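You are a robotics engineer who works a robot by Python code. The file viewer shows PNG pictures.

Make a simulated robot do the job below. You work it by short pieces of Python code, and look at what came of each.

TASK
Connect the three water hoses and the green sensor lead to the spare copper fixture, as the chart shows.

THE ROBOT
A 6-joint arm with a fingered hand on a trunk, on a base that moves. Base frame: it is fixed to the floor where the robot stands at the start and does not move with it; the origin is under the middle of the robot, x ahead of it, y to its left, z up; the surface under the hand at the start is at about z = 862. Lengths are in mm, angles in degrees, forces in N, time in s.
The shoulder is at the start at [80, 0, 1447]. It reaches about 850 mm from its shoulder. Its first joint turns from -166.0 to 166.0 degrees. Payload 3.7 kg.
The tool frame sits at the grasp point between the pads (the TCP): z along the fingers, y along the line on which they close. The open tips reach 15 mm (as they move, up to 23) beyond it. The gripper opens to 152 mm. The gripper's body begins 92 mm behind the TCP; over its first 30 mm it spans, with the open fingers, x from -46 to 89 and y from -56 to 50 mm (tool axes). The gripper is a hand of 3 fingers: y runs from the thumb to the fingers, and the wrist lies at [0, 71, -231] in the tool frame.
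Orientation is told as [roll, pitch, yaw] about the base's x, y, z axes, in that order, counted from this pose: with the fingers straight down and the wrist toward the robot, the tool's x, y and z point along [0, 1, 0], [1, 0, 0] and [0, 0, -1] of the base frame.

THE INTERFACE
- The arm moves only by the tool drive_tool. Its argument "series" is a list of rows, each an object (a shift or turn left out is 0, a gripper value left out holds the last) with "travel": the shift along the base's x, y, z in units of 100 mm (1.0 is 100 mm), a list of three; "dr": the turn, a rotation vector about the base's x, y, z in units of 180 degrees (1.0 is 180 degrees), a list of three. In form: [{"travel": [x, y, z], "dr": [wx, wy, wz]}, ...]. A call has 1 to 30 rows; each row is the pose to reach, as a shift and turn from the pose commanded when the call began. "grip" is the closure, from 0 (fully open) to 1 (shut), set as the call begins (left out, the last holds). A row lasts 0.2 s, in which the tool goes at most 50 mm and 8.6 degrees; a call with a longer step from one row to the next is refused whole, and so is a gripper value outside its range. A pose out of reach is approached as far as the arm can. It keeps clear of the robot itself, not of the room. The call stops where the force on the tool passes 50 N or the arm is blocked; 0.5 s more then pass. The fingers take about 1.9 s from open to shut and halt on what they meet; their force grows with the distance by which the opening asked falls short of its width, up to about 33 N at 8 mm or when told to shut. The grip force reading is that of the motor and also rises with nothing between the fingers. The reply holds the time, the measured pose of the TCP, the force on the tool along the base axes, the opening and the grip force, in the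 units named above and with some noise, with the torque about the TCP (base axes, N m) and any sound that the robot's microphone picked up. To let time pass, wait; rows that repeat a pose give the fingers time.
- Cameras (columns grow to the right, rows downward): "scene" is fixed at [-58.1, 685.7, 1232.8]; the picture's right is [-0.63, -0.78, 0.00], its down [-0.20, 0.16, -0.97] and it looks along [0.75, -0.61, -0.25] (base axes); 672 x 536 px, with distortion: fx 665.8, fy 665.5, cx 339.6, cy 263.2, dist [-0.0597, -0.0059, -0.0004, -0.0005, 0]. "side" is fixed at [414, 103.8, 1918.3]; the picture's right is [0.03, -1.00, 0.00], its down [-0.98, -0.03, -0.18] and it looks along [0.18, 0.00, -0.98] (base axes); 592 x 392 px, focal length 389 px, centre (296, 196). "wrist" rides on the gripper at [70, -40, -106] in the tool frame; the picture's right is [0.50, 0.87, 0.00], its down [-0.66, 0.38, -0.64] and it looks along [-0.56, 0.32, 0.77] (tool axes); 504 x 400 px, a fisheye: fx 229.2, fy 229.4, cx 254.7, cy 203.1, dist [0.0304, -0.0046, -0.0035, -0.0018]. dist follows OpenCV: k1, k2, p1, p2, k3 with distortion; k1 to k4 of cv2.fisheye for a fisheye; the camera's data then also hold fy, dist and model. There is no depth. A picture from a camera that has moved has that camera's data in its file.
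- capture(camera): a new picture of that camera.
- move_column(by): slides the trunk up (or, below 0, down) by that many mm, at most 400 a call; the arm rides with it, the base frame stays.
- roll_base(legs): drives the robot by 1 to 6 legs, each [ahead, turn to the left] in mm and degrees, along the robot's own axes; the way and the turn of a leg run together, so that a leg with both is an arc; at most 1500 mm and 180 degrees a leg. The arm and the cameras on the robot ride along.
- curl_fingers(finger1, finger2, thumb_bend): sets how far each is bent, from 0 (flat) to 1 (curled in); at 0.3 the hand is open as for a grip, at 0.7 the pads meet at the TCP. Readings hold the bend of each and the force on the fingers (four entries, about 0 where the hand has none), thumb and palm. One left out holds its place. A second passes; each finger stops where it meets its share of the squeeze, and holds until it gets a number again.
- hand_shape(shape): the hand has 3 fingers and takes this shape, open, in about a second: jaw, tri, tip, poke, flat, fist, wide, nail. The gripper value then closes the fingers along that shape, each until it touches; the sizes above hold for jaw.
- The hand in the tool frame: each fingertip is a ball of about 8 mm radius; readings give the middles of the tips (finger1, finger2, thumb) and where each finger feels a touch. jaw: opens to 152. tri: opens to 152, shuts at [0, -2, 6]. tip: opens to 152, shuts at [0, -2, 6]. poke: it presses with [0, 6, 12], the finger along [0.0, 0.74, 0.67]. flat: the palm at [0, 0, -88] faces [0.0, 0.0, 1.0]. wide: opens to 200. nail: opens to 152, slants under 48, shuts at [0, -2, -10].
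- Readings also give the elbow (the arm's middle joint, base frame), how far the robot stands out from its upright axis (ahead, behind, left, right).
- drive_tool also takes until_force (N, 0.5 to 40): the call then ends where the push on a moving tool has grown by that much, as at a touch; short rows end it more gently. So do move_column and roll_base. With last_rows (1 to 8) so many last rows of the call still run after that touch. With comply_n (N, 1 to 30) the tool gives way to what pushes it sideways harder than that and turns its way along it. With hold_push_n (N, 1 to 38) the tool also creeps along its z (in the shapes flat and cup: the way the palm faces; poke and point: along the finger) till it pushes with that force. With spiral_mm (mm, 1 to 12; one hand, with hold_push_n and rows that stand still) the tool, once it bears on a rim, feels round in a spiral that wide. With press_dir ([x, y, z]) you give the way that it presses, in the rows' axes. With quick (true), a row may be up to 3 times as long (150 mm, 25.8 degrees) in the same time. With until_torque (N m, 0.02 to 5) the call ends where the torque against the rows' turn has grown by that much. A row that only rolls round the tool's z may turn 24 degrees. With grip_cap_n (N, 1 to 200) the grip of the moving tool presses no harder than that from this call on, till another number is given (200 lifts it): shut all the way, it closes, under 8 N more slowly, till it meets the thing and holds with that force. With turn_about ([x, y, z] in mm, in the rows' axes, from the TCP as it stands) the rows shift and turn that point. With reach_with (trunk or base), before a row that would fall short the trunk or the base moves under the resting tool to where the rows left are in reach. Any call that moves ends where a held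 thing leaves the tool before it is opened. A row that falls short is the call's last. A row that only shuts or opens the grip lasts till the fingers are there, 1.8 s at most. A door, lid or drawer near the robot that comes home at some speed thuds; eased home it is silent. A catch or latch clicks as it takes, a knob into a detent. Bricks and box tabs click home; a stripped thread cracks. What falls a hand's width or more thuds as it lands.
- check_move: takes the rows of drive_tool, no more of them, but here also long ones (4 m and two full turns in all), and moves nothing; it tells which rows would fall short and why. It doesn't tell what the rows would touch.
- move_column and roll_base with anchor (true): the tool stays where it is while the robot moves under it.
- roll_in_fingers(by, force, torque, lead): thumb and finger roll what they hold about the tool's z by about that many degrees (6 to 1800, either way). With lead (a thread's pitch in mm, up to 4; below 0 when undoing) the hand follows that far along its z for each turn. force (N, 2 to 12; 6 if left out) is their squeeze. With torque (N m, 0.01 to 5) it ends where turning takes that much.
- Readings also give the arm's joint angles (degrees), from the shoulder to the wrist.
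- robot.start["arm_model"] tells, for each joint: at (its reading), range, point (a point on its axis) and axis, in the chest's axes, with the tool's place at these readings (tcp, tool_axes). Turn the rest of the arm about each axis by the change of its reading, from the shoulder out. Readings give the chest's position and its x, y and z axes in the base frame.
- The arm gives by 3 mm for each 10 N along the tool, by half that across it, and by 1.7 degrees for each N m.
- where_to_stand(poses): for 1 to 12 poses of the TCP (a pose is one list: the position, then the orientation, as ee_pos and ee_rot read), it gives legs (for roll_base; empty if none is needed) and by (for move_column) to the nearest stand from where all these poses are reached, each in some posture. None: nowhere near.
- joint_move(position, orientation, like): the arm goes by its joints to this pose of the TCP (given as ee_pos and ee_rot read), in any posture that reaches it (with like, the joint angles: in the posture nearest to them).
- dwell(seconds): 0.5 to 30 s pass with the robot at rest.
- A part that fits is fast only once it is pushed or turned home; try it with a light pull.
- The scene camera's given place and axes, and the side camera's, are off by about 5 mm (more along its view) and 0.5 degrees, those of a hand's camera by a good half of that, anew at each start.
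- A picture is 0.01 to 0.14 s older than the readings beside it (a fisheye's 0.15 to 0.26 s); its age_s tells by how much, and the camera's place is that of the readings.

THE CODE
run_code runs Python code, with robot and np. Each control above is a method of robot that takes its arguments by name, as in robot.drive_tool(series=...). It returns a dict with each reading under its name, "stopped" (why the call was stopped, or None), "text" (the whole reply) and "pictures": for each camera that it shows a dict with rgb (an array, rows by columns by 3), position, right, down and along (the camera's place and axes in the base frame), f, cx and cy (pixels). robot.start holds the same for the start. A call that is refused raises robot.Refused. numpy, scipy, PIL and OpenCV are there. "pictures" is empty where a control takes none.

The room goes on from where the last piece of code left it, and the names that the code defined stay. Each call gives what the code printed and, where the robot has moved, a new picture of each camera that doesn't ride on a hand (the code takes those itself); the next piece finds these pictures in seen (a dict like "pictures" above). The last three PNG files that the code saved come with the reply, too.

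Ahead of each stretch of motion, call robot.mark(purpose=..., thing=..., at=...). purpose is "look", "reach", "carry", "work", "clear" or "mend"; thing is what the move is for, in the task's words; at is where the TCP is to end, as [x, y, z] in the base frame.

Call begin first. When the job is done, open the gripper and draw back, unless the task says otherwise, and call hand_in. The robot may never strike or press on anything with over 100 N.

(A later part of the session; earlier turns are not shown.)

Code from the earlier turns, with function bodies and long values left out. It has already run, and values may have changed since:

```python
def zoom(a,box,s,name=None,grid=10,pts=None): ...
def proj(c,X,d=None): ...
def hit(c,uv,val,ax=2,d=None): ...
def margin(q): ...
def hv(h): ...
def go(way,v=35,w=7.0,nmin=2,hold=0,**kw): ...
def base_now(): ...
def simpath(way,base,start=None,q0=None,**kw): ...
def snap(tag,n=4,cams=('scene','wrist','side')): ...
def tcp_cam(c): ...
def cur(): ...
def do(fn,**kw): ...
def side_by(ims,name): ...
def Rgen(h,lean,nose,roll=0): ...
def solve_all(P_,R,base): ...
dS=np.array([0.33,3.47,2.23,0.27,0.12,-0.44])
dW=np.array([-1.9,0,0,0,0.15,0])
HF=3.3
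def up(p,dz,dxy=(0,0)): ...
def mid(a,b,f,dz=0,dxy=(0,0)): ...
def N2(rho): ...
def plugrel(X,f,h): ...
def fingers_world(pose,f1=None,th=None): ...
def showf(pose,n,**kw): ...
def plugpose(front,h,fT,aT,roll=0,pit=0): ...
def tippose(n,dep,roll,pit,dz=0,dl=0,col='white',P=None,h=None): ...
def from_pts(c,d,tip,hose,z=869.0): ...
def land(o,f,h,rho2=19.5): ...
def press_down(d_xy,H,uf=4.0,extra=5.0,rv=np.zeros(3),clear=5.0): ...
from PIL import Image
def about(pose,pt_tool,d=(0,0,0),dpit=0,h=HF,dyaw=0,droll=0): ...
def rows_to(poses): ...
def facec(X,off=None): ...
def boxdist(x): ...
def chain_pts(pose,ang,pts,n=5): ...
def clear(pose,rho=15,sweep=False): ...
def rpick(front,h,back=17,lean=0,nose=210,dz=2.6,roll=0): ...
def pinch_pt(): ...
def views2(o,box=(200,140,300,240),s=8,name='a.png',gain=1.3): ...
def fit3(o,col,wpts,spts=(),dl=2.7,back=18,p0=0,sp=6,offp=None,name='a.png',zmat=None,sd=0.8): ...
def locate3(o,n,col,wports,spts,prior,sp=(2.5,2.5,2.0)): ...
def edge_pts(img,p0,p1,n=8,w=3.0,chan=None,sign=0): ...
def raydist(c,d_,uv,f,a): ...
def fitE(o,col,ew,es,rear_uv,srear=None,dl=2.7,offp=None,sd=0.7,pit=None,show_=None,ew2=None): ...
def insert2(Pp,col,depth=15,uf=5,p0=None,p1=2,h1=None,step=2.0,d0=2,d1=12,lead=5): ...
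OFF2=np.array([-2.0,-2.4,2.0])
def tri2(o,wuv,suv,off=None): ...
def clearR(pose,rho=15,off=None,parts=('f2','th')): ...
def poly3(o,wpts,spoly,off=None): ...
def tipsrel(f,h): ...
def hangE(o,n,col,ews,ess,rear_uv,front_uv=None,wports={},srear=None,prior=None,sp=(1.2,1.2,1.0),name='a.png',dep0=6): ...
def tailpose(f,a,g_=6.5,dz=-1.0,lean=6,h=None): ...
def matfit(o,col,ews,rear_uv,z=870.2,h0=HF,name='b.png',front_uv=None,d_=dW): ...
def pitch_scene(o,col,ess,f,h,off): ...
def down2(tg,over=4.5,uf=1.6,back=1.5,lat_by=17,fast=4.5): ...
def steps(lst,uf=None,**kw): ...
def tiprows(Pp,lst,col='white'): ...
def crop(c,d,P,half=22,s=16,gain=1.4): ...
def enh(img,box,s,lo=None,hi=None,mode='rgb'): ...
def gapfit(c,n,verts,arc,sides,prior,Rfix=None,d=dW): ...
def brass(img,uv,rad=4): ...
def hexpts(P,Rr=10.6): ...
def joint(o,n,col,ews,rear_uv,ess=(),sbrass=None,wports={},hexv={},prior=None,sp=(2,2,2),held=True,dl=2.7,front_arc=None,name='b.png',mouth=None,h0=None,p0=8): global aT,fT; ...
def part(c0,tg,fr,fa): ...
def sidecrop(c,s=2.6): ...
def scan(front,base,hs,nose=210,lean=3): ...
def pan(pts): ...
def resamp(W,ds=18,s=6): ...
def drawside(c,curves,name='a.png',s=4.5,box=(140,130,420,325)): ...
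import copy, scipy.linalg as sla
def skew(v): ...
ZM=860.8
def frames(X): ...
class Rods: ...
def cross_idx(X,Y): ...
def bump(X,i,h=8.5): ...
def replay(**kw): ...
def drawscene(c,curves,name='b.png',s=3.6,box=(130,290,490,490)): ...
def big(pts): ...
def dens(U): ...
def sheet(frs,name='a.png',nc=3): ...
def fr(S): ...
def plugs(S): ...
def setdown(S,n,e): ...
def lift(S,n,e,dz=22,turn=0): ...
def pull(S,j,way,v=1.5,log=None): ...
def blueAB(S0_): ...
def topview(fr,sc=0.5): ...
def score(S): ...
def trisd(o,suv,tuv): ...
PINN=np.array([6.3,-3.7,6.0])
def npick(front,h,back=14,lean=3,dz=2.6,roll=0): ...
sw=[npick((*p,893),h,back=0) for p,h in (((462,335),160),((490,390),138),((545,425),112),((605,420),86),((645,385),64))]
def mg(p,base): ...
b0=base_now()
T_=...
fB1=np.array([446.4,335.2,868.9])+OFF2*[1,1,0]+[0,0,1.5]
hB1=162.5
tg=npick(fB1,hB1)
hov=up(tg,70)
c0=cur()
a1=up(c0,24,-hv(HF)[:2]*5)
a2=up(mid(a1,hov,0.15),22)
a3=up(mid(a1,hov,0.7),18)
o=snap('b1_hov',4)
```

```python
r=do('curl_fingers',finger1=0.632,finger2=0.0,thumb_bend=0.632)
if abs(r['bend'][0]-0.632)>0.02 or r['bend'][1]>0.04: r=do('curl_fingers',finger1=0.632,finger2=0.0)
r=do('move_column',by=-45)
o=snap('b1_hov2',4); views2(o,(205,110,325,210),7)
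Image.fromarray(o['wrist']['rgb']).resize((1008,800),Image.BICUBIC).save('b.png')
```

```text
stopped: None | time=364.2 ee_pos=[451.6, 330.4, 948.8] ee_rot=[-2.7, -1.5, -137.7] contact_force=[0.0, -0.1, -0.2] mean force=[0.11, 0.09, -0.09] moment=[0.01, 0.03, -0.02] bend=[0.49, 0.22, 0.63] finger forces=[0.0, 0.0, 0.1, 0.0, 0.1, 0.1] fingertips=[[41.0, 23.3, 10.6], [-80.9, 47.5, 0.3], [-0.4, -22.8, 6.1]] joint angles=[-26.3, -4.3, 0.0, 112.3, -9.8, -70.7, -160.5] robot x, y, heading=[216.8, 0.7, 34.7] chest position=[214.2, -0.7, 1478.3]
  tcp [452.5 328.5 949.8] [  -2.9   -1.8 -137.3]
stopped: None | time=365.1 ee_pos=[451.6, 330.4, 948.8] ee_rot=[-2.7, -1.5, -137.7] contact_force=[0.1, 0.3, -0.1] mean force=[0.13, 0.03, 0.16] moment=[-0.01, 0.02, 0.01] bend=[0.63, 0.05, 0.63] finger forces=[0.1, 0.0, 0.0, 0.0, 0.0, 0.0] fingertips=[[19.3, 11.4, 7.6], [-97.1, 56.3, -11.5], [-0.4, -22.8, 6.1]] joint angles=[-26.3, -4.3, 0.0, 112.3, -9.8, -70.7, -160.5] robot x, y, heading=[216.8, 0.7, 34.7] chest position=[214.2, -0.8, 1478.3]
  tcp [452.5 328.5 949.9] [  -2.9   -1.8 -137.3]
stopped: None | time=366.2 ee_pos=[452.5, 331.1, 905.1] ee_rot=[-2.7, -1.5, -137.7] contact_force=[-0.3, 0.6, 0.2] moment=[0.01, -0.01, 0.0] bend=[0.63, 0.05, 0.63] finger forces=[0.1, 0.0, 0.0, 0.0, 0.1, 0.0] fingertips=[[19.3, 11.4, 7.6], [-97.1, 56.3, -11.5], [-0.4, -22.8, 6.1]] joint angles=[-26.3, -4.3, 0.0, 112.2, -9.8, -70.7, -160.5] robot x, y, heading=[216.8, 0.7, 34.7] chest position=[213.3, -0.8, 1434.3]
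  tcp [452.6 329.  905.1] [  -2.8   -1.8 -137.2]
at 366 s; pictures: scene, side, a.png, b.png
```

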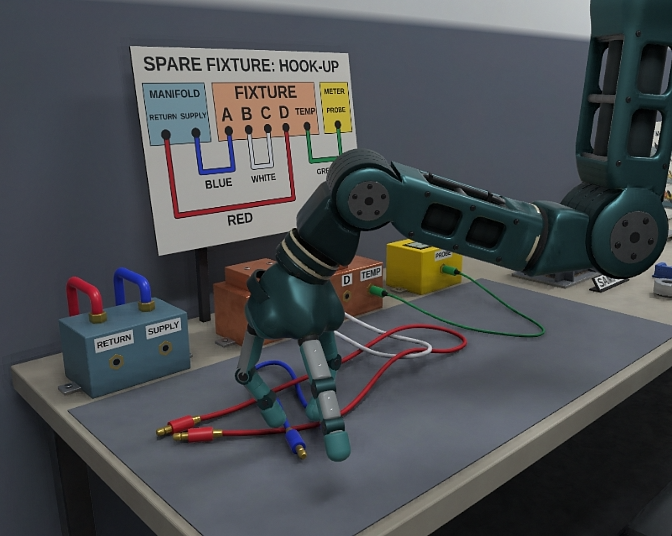

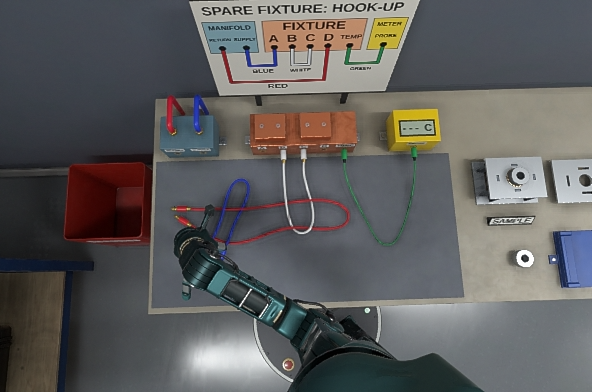

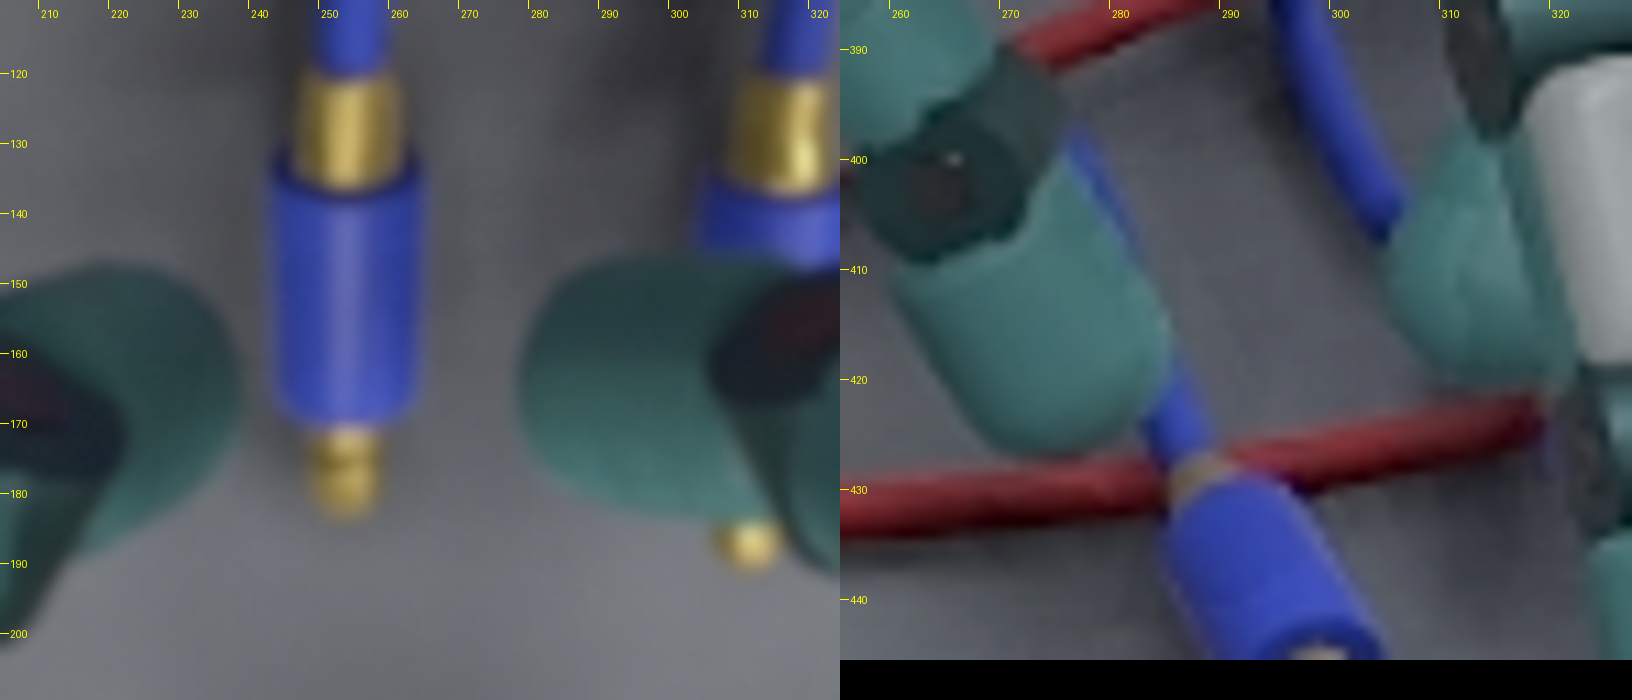

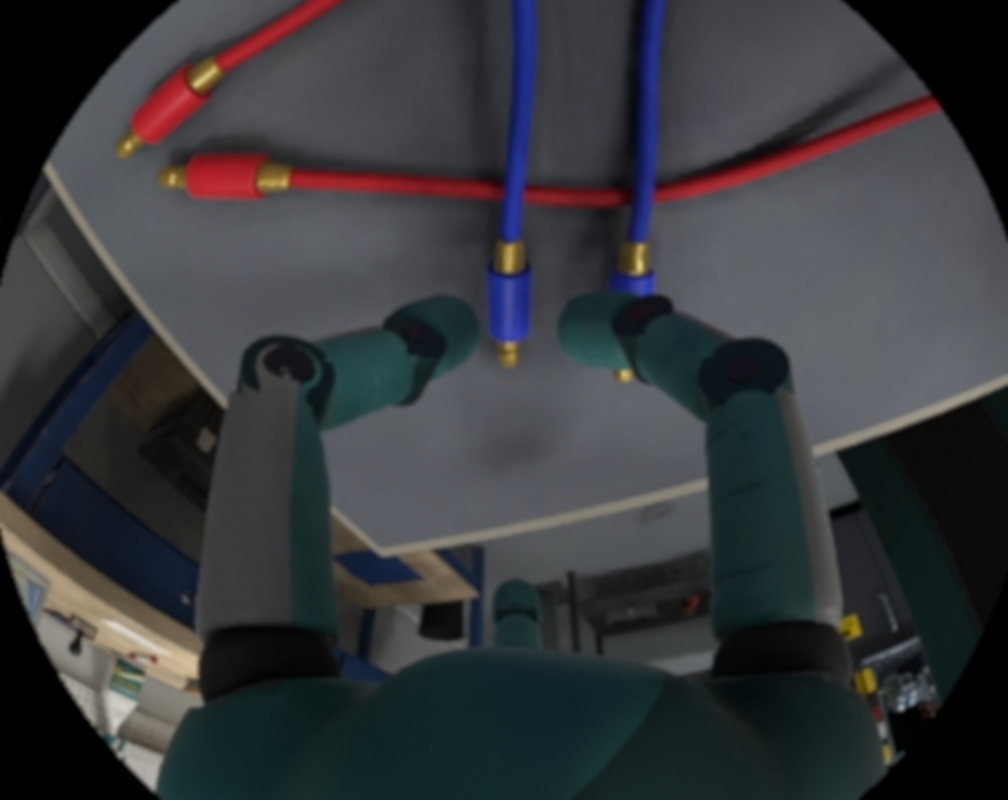

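```python
im=o['wrist']['rgb']; chB=(-.5,-.5,1); chR=(1,-.5,-.5)
e1=edge_pts(im,(243.2,140),(244,165),6,2.5,chB); e2=edge_pts(im,(265.2,140),(264.2,165),6,2.5,chB)
f,h=matfit(o,'blue',[e1,e2],(254,132.3),z=871.0,h0=162)
tipsrel(f,h)
Pc,Rc_=tcp_cam(o['wrist']); tp=np.array(o['r']['fingertips']); print(proj(o['wrist'],np.array([Pc+Rc_@t for t in tp[[0,2]]]),dW), proj(o['wrist'],Pc+Rc_@PINN,dW))
print(trisd(o,(298.4,447.3),(205.7,255.2)), tri2(o,(254,167),(298.4,447.3)))
```

```text
front [448.7 334.  871. ] heading 161.8 dr -0.3 rms 0.40 face coords [-269.8  213.2  -29.8]
f1 [456.9 307.2 896.9] [-16.2  23.   25.9]
f2 [346.2 361.9 923. ] [106.1   5.5  52. ]
th [468.8 344.8 898.3] [-15.7 -16.5  27.3]
[[293.3 167.6]
 [225.4 169.1]] [[259.9 174.4]]
(array([446.4, 335.2, 868.9]), np.float64(0.4)) (array([446. , 333.5, 870.1]), np.float64(2.775190821471885))
at 366 s; pictures: b.png
```

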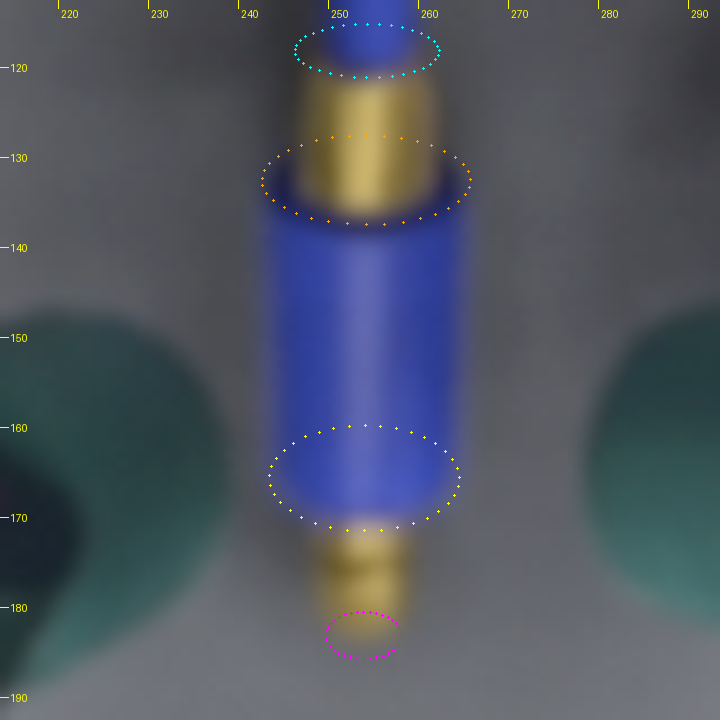

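```python
fB1,hB1=f.copy(),h; fB1[2]=870.2
tg=npick(fB1+hv(h+90)*1.2,hB1,back=14)
r=down2(tg,back=1.1)
print(r.get('touch'))
o=snap('b1_down',4); views2(o,(205,130,325,230),7)
tipsrel(fB1,hB1)
```

```text
stopped: None | time=369.6 ee_pos=[454.2, 331.8, 877.9] ee_rot=[-2.2, -1.6, -138.4] contact_force=[-0.1, -0.3, 0.3] moment=[-0.03, 0.03, -0.02] bend=[0.64, 0.05, 0.62] finger forces=[0.2, 0.1, 0.0, 0.0, 0.0, 0.0] fingertips=[[18.0, 11.1, 4.3], [-97.1, 56.3, -11.5], [-0.4, -22.8, 6.1]] joint angles=[-26.6, -4.4, 0.0, 106.6, -11.3, -65.4, -158.4] robot x, y, heading=[216.8, 0.7, 34.7] chest position=[213.3, -0.8, 1434.4]
  >> joints allow a turn about the tool's z of: [90.0, -10.0]
  >> a touch in row 11; it went on from row 14
  tcp [454.2 329.6 879. ] [  -2.3   -1.8 -137.9]
None
f1 [457.8 308.9 874.3] [-16.5  21.1   4.1]
f2 [348.1 363.9 896.2] [104.9   3.   26. ]
th [470.6 345.3 872.2] [-17.3 -17.5   2. ]
at 370 s; pictures: scene, side, a.png
```

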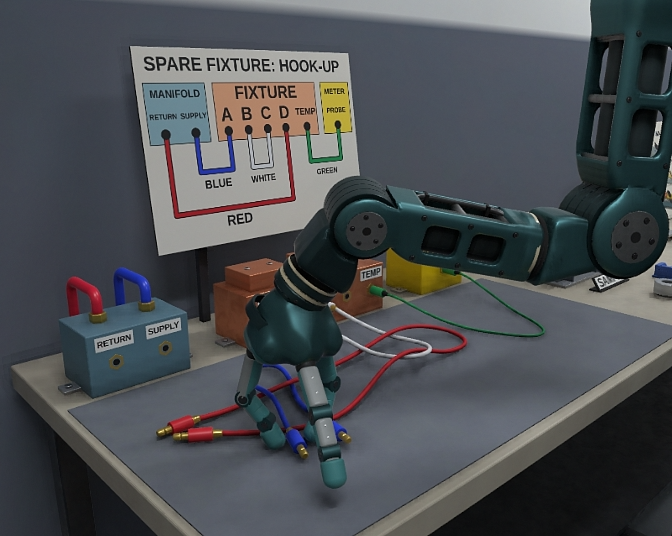

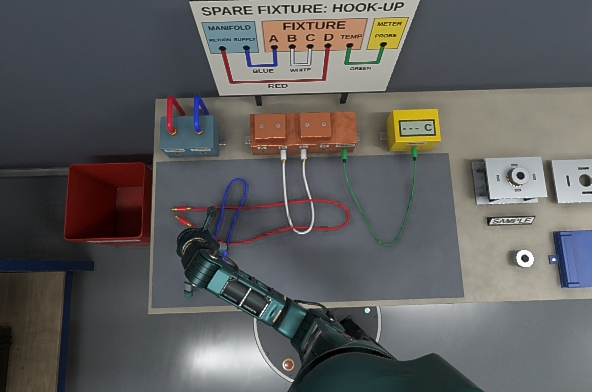

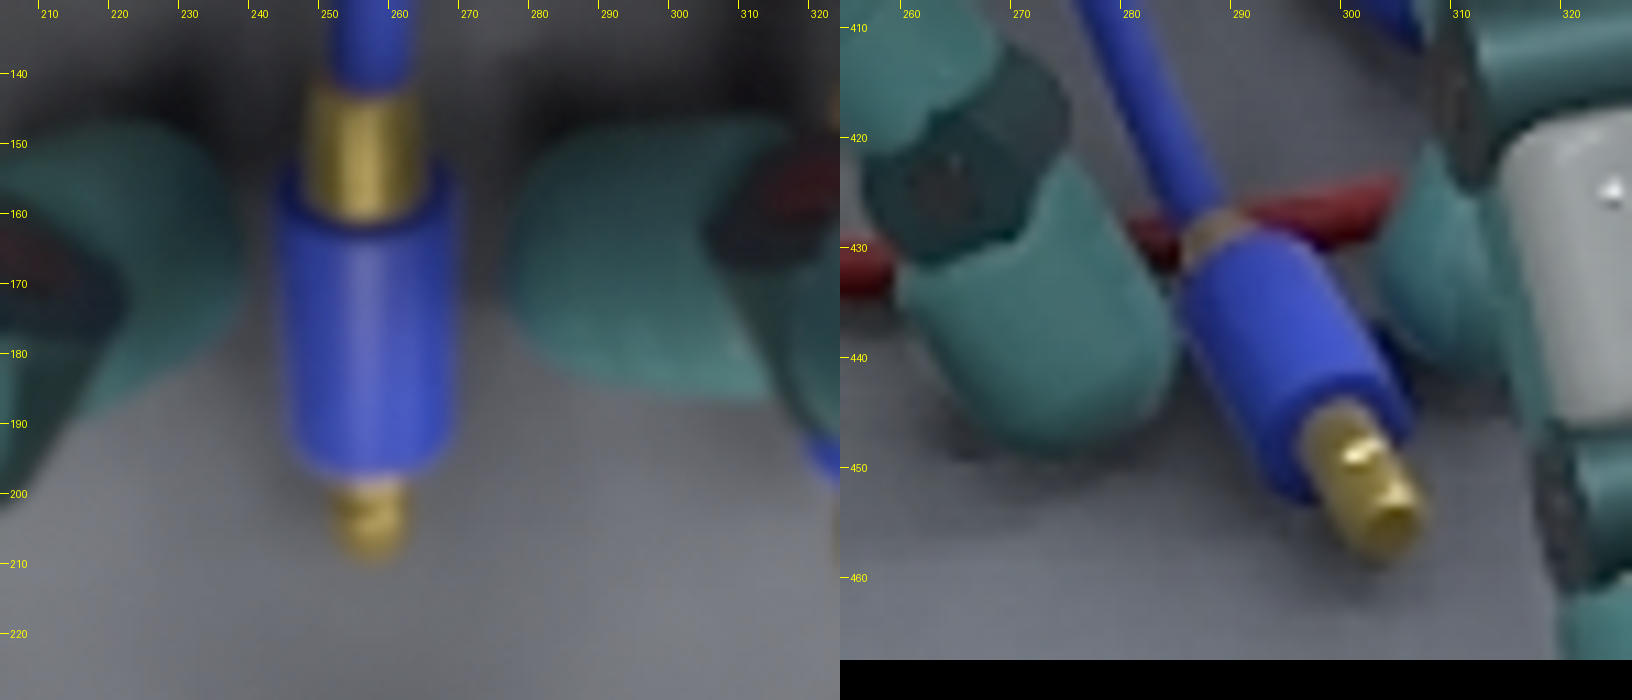

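```python
r=do('curl_fingers',finger1=0.675,thumb_bend=0.675)
print(r.get('touch'))
o=snap('b1_closed',4); views2(o,(205,130,325,230),7)
tipsrel(fB1,hB1)
```

```text
stopped: None | time=370.9 ee_pos=[454.7, 331.7, 878.3] ee_rot=[-2.2, -1.6, -138.4] contact_force=[0.5, -0.3, 1.0] mean force=[0.45, -0.3, 0.96] moment=[0.01, -0.01, 0.01] bend=[0.66, 0.05, 0.67] finger forces=[8.9, 0.0, 0.0, 0.1, 8.9, 0.1] fingertips=[[13.4, 8.9, 7.2], [-97.1, 56.3, -11.5], [-0.6, -13.8, 6.1]] joint angles=[-26.6, -4.3, 0.0, 106.7, -11.3, -65.5, -158.5] robot x, y, heading=[216.8, 0.7, 34.7] chest position=[213.5, -0.8, 1434.3]
  >> touch: [[9.4, 3.4, 8.2], -, [2.9, -9.8, 6.8]]
  tcp [454.7 329.6 879.4] [  -2.3   -1.8 -137.9]
[[9.4, 3.4, 8.2], None, [2.9, -9.8, 6.8]]
f1 [456.7 313.8 871.9] [-13.9  16.7   1.7]
f2 [348.6 363.9 896.5] [104.5   2.8  26.3]
th [464.2 339.4 872.9] [-13.1  -9.9   2.7]
  touch [-13.1  10.    0.7]
  touch [-14.1  -4.7   1.9]
at 371 s; pictures: scene, side, a.png
```

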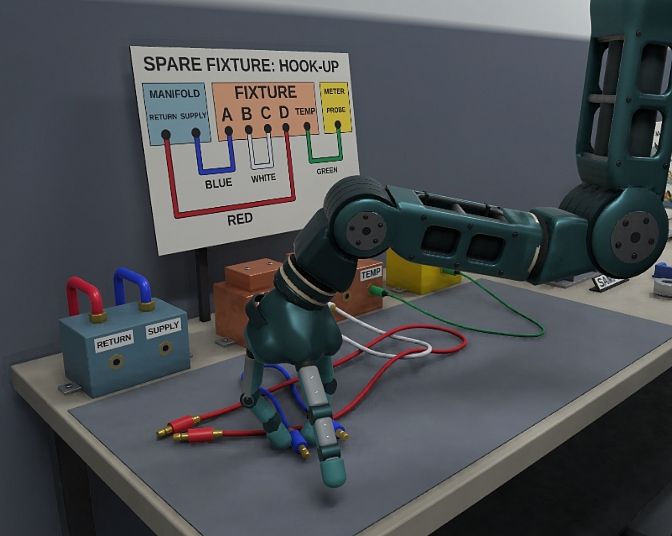

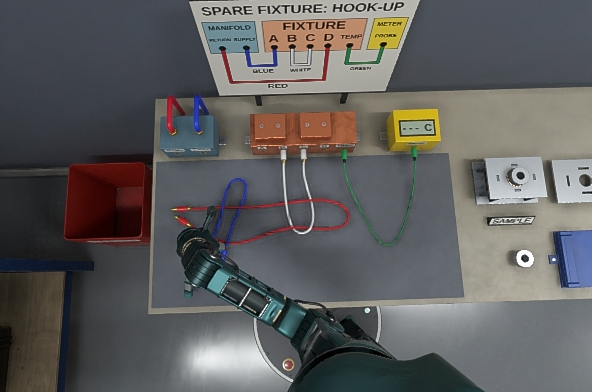

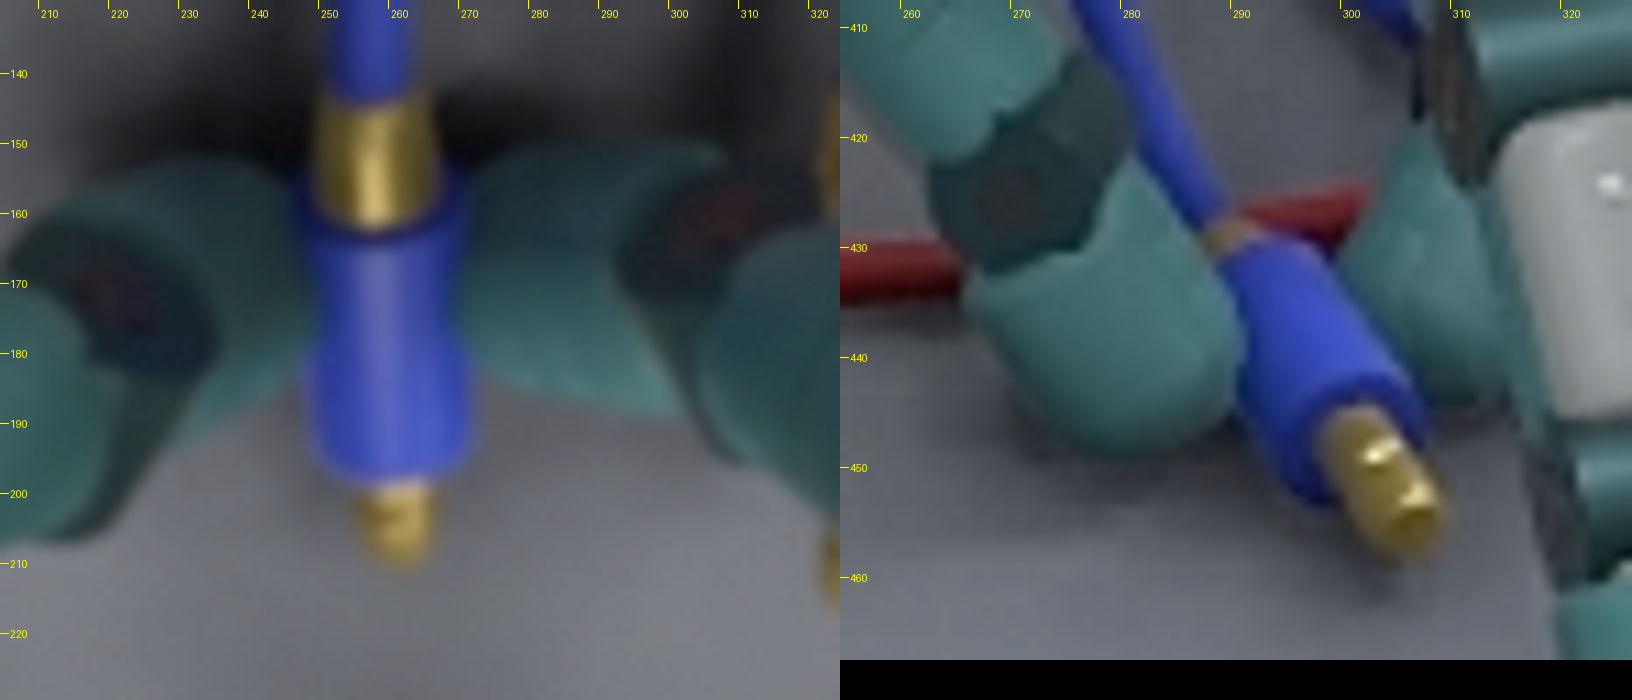

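```python
def npose(x,y,z,h,lean=3): return npick((x,y,z),h,back=0,dz=0,lean=lean)
way=[npose(461,329,888,161),npose(468,350,899,153),npose(490,388,900,138),npose(543,424,900,112),npose(603,422,900,87)]
print(simpath(way,base_now(),v=18,w=6))
robot.mark(purpose='carry',thing="blue hose's plug, turning it toward the fixture",at=[640,385,878])
r=go(way,v=18,w=6)
print(r.get('touch'))
o=snap('b1_swing',4); views2(o,(205,130,325,230),7)
Image.fromarray(o['wrist']['rgb']).resize((1008,800),Image.BICUBIC).save('b.png')
```

```text
([13, 17, 23, 29, 35, 37, 35, 34, 33, 31, 30, 29, 28, 27, 27], array([-22.9,  35.6,  53.6, -38.5, -87.5, -87.6]))
stopped: None | time=374.5 ee_pos=[602.5, 431.9, 907.3] ee_rot=[-2.5, -1.1, 146.7] contact_force=[-0.4, 0.0, -0.1] moment=[-0.03, 0.0, 0.03] bend=[0.66, 0.05, 0.67] finger forces=[8.5, 0.0, 0.0, 0.0, 8.6, 0.1] fingertips=[[13.4, 8.9, 7.2], [-97.1, 56.3, -11.5], [-0.6, -13.8, 6.1]] joint angles=[-23.5, 36.3, 0.0, 52.6, -39.0, -88.0, -86.7] robot x, y, heading=[216.8, 0.7, 34.7] chest position=[213.3, -0.8, 1434.4]
  >> touch: [[9.9, 2.0, 7.7], -, [2.4, -9.9, 6.4]]
  >> joints allow a turn about the tool's z of: [30.0, -70.0]
  tcp [601.5 431.4 907.5] [ -2.7  -1.3 147. ]
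[[9.9, 2.0, 7.7], None, [2.4, -9.9, 6.4]]
at 375 s; pictures: scene, side, a.png, b.png
```

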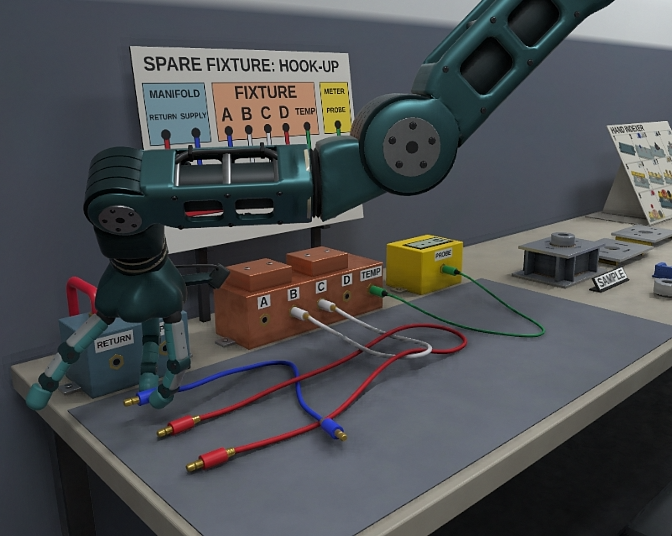

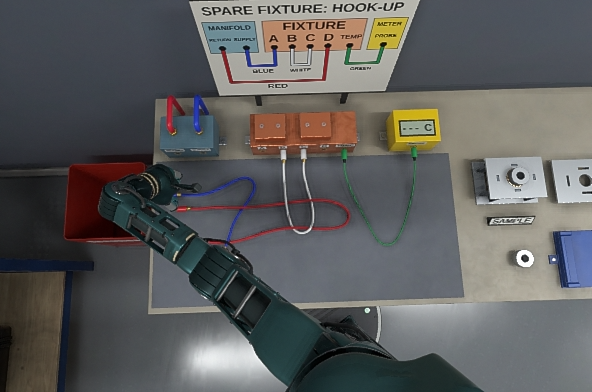

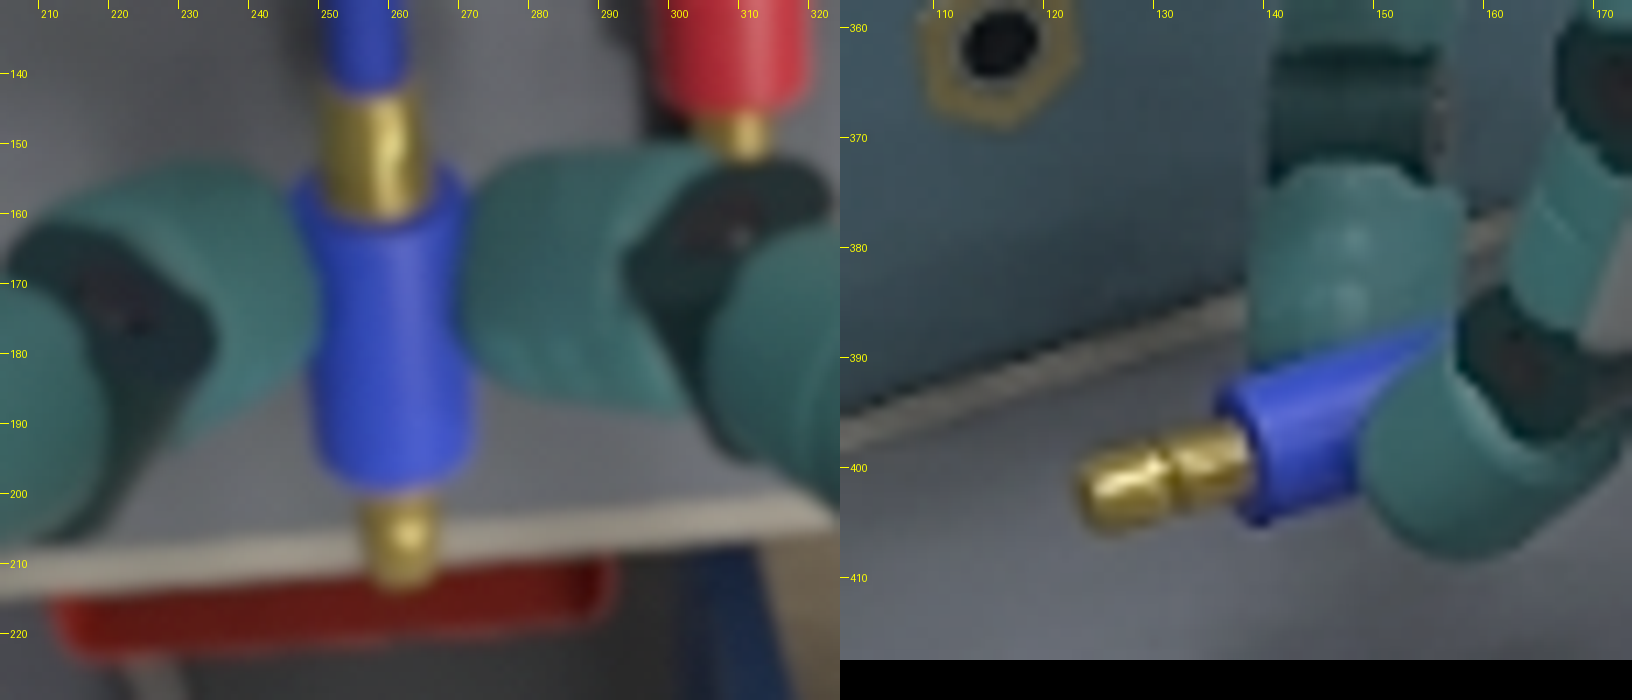

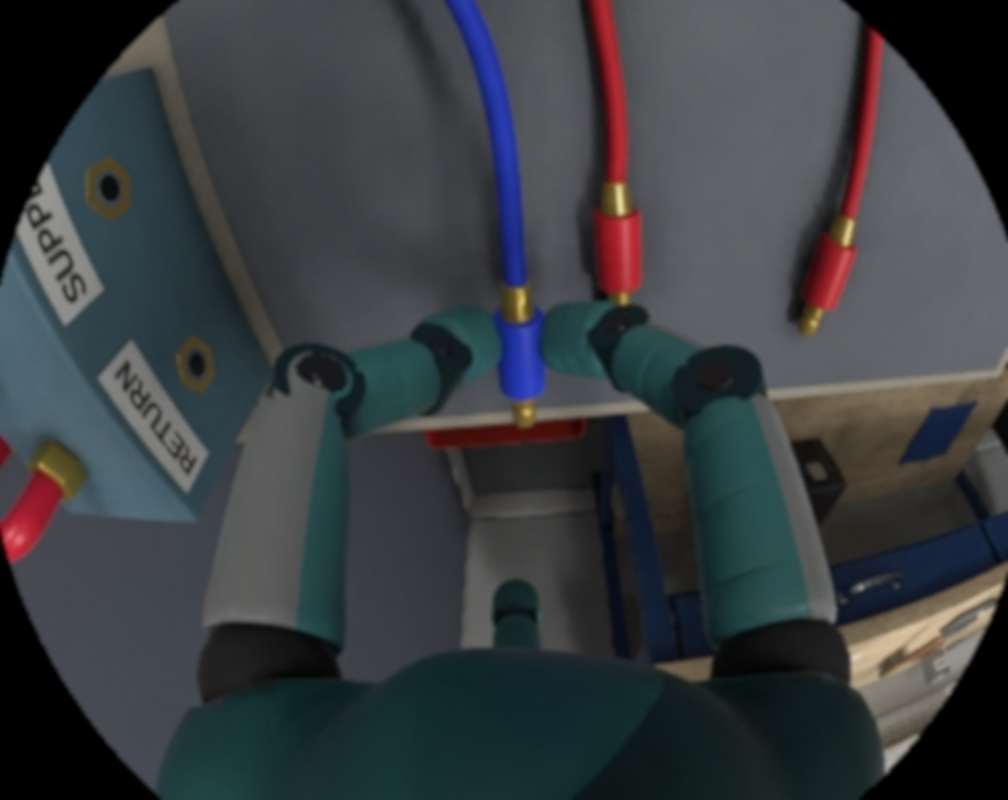

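```python
def swingtest(**kw):
    S=replay(**kw); c=S.hold('blue',0,back=14)
    S.move('blue',0,[((463,330,886),161),((470,351,897),153),((492,389,898),138),((545,425,898),112),((605,424,898),87)]); return S
cand={}
for kw in (dict(EI=2500,GJ=1600,mu=.8,mh=.5,Wp=.2),dict(EI=1500,GJ=1000,mu=.8,mh=.3,Wp=.15),dict(EI=1000,GJ=700,mu=.5,mh=.3,Wp=.15),dict(EI=2500,GJ=1600,mu=1.0,mh=.2,Wp=.3)):
    S=swingtest(**kw); cand[str(kw)]=S; print(kw,'M %.0f'%S.cl[('blue',0)]['M'][2]); plugs(S)
cls=['yellow','cyan','lime','magenta']
cv=[(S.nodes(k),c) for S,c in zip(cand.values(),cls) for k in ('blue','red')]
drawside(o['side'],cv); drawscene(o['scene'],cv,box=(110,290,490,490),s=3.4);
```

```text
{'EI': 2500, 'GJ': 1600, 'mu': 0.8, 'mh': 0.5, 'Wp': 0.2} M -10
    b1 (605,438,901) h89 b2 (440,301,868) h162 r1 (573,414,868) h79 r2 (536,417,868) h66
{'EI': 1500, 'GJ': 1000, 'mu': 0.8, 'mh': 0.3, 'Wp': 0.15} M -6
    b1 (605,438,901) h88 b2 (437,301,868) h163 r1 (576,404,868) h72 r2 (536,416,868) h65
{'EI': 1000, 'GJ': 700, 'mu': 0.5, 'mh': 0.3, 'Wp': 0.15} M -4
    b1 (605,437,902) h88 b2 (436,299,868) h165 r1 (576,406,868) h73 r2 (537,416,868) h65
{'EI': 2500, 'GJ': 1600, 'mu': 1.0, 'mh': 0.2, 'Wp': 0.3} M -9
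    b1 (605,438,901) h89 b2 (435,301,868) h166 r1 (575,401,868) h95 r2 (535,416,868) h70
at 375 s; pictures: a.png, b.png
```

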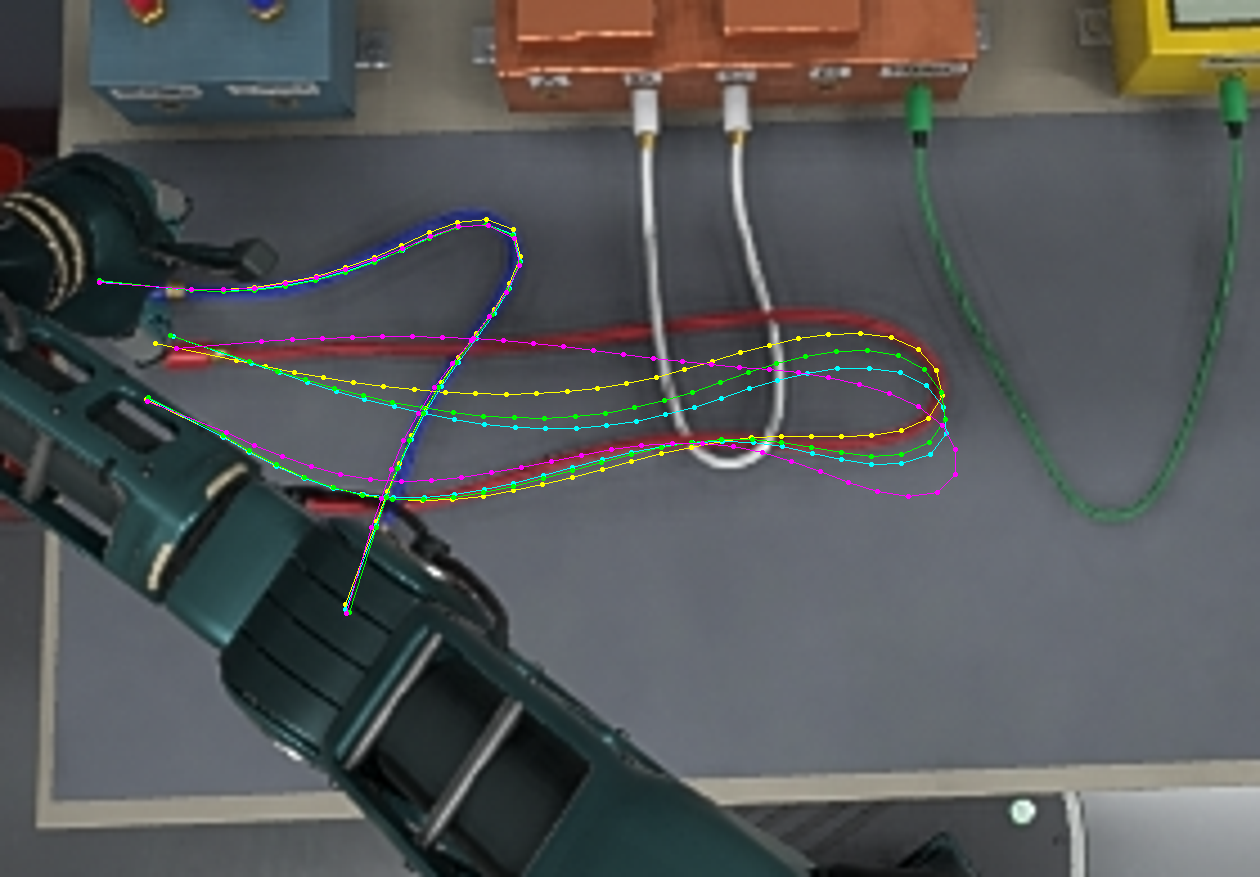

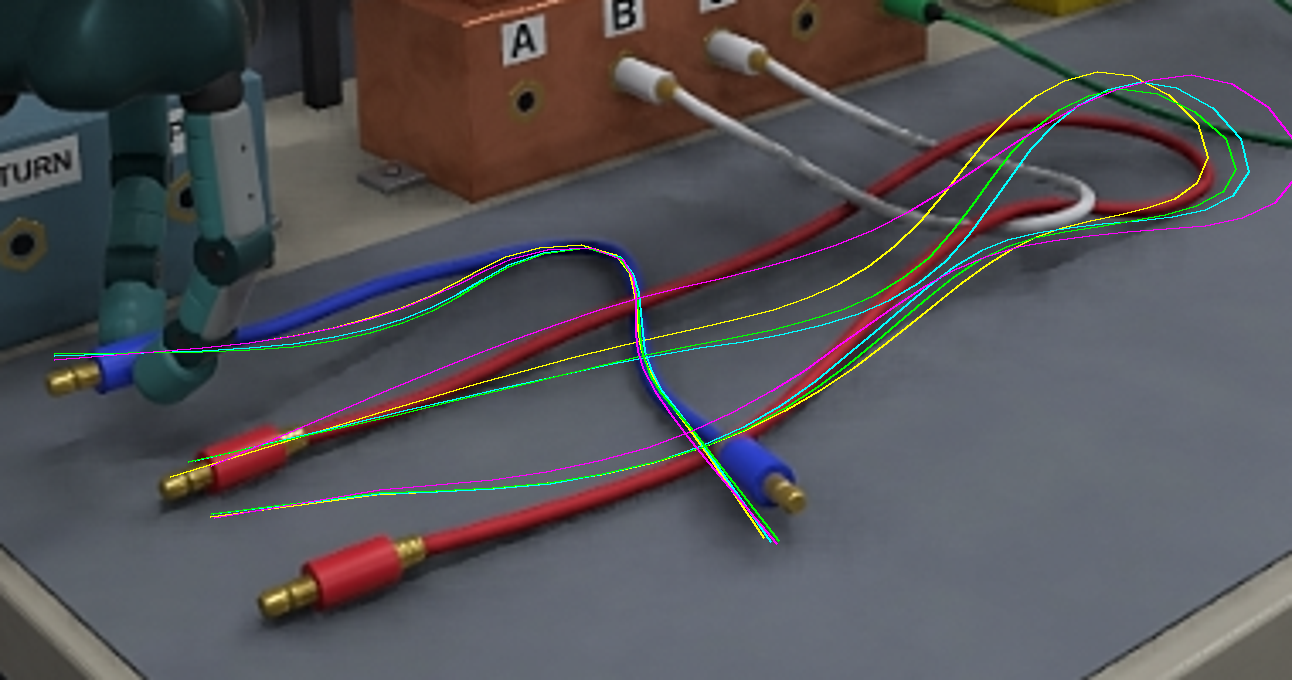

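```python
print('R2',trisd(o,(200.5,462),(178,243))[0], hit(o['scene'],(202.5,461.5),868.3,d=dS).round(), hit(o['scene'],(186,467),868.3,d=dS).round(),'R1',hit(o['scene'],(172,429.5),868.3,d=dS).round(),hit(o['scene'],(157.5,434),868.3,d=dS).round())
SM=cand[str(dict(EI=2500,GJ=1600,mu=1.0,mh=.2,Wp=.3))]
S=copy.deepcopy(SM); c=S.hold('red',1); S.move('red',1,[((488,400,ZM+8),90)]); del S.cl[('red',1)]
S.pins=[]; X=S.nodes('red'); j=int(np.argmin((X[1:,1]+X[:-1,1]))); pull(S,j,[(565,-40,880)]); S.pins=[]; S.relax(40); plugs(S); Snow=copy.deepcopy(S)
def blueplan(S,verbose=True):
    log=[fr(S)]; L=[] if verbose else None
    S.move('blue',0,[((635,400,898),74),((648,372,895),62)],log=L); setdown(S,'blue',0); plugs(S); log.append(fr(S))
    lift(S,'blue',1); S.move('blue',1,[((475,335,897),140),((510,365,897),118),((540,372,895),100)],log=L); setdown(S,'blue',1); plugs(S); log.append(fr(S))
    lift(S,'blue',0); S.move('blue',0,[((662,300,893),42),((670,235,895),22),((687,192,897),4)],log=L); S.seat('blue',0,'A'); plugs(S); log.append(fr(S))
    lift(S,'blue',1,30); S.move('blue',1,[((590,365,902),52),((640,358,900),24),((680,352,897),4)],log=L); S.seat('blue',1,'SUP'); plugs(S); log.append(fr(S))
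    return log
log=blueplan(S); Sblue=copy.deepcopy(S); sheet(log)
```

```text
R2 [481.7 419.4 865.6] [486. 425. 868.] [487. 442. 868.] R1 [565. 420. 868.] [566. 437. 868.]
  pull [565. -40. 880.] Fmax 1.8
    b1 (605,438,901) h89 b2 (435,302,868) h164 r1 (575,421,868) h101 r2 (490,419,868) h96
  at [635. 400. 898.] h 74: Myaw -9 (max 11) twist -1 F 0.07 (max 0.49) pitch 11
  at [648. 372. 895.] h 62: Myaw -12 (max 13) twist -1 F 0.00 (max 0.52) pitch 10
    b1 (647,388,868) h77 b2 (437,303,868) h147 r1 (576,421,868) h98 r2 (489,419,868) h97
  at [475. 335. 897.] h 140: Myaw 10 (max 10) twist 1 F 0.15 (max 0.73) pitch 10
  at [510. 365. 897.] h 118: Myaw 5 (max 8) twist 1 F 0.23 (max 0.35) pitch 9
  at [540. 372. 895.] h 100: Myaw -1 (max 5) twist 1 F 0.09 (max 0.16) pitch 9
    b1 (647,388,868) h76 b2 (539,390,868) h99 r1 (576,421,868) h96 r2 (489,419,868) h99
  at [662. 300. 893.] h 42: Myaw -8 (max 12) twist 0 F 0.23 (max 1.04) pitch 16
  at [670. 235. 895.] h 22: Myaw 1 (max 10) twist 1 F 0.16 (max 1.24) pitch 18
  at [687. 192. 897.] h 4: Myaw 3 (max 2) twist 1 F 0.13 (max 0.40) pitch 17
    b1 (728,194,899) h3 b2 (553,381,868) h83 r1 (578,422,868) h94 r2 (490,420,868) h99
  at [590. 365. 902.] h 52: Myaw -17 (max 22) twist 1 F 0.24 (max 0.41) pitch 10
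  at [640. 358. 900.] h 24: Myaw -25 (max 30) twist 0 F 0.26 (max 0.46) pitch 9
  at [680. 352. 897.] h 4: Myaw -29 (max 35) twist -0 F 0.28 (max 0.47) pitch 7
    b1 (728,194,899) h3 b2 (719,354,899) h4 r1 (578,423,868) h91 r2 (490,420,868) h99
at 375 s; pictures: a.png
```

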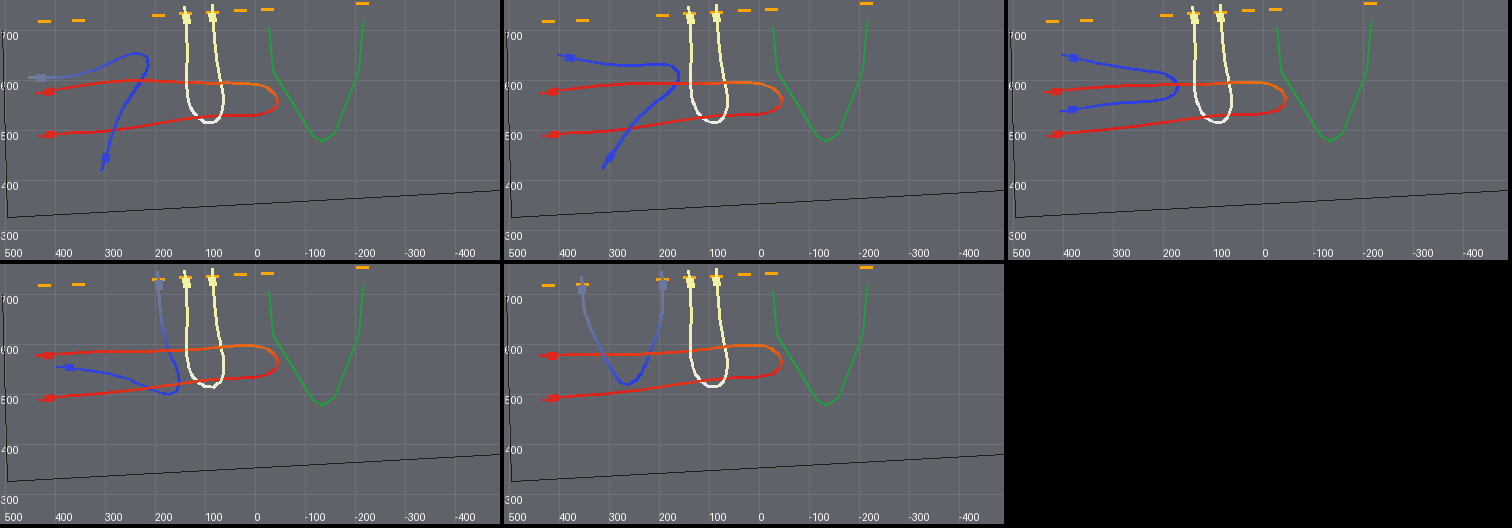

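```python
way=[npose(628,404,899,76),npose(642,382,890,66),npose(644,378,878,65),npose(644,378,873.6,65)]
print(simpath(way,base_now(),v=12,w=6))
for p in way[1:]:
    print(min((boxdist(facec(X,OFF2)) for X in chain_pts(p,150,[(112,-11.5),(95,-35),(70,-65),(39,-92)],8)),key=lambda t:t[0]),min((boxdist(facec(X,OFF2)) for X in chain_pts(p,-90,[(19,6),(30.5,-10.5),(48,-38),(39,-92)],8)),key=lambda t:t[0]))
```

```text
([26, 26, 25, 25, 24, 24, 25, 28], array([-15.8,  42.6,  33.9, -37.6, -86.8, -68.1]))
(np.float64(35.95387520224778), 'man') (np.float64(45.84463918263673), 'man')
(np.float64(30.746222960668668), 'man') (np.float64(44.70907029094762), 'man')
(np.float64(30.746222960668668), 'man') (np.float64(44.70907029094762), 'man')
at 375 s; pictures: none, as the robot has not moved
```

```python
r=go(way,v=12,w=6)
print(r.get('touch'))
robot.mark(purpose='clear',thing="blue hose's plug",at=(cur()[0]+[0,0,30]).round(0).tolist())
r=do('curl_fingers',finger1=0.63,thumb_bend=0.63)
o=snap('b1_set',4); views2(o,(205,130,325,230),7)
side_by([zoom((255*(o['scene']['rgb']/255.)**(1/1.3)).astype(np.uint8),(285,400,365,460),12,grid=10),zoom((255*(o['side']['rgb']/255.)**(1/1.3)).astype(np.uint8),(195,222,247,272),14,grid=10)],'b.png')
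```

```text
stopped: None | time=376.7 ee_pos=[649.1, 385.0, 878.6] ee_rot=[-2.7, -1.3, 124.2] contact_force=[-0.9, 0.1, -1.6] moment=[0.02, 0.0, 0.01] bend=[0.66, 0.05, 0.67] finger forces=[8.5, 0.0, 0.0, 0.0, 8.7, 0.0] fingertips=[[13.4, 8.9, 7.2], [-97.1, 56.3, -11.5], [-0.6, -13.8, 6.1]] joint angles=[-15.9, 42.8, 0.0, 33.9, -37.7, -87.4, -67.5] robot x, y, heading=[216.8, 0.7, 34.7] chest position=[213.5, -0.5, 1434.4]
  >> touch: [[10.3, 2.7, 7.8], -, [3.3, -9.7, 7.0]]
  >> joints allow a turn about the tool's z of: [10.0, -90.0]
  tcp [647.7 383.5 880.5] [ -2.8  -1.4 124.6]
[[10.3, 2.7, 7.8], None, [3.3, -9.7, 7.0]]
stopped: None | time=377.8 ee_pos=[648.9, 384.7, 878.7] ee_rot=[-2.8, -1.3, 124.1] contact_force=[0.1, 0.5, 0.1] mean force=[-0.06, -0.1, -0.08] moment=[-0.02, 0.02, -0.02] bend=[0.63, 0.05, 0.62] finger forces=[0.0, 0.1, 0.0, 0.0, 0.0, 0.0] fingertips=[[18.1, 11.2, 6.2], [-97.1, 56.3, -11.5], [0.2, -22.2, 5.7]] joint angles=[-15.9, 42.7, 0.0, 34.0, -37.7, -87.5, -67.5] robot x, y, heading=[216.8, 0.7, 34.7] chest position=[213.4, -0.7, 1434.4]
  tcp [647.5 383.2 880.7] [ -2.8  -1.4 124.5]
at 378 s; pictures: scene, side, a.png, b.png
```

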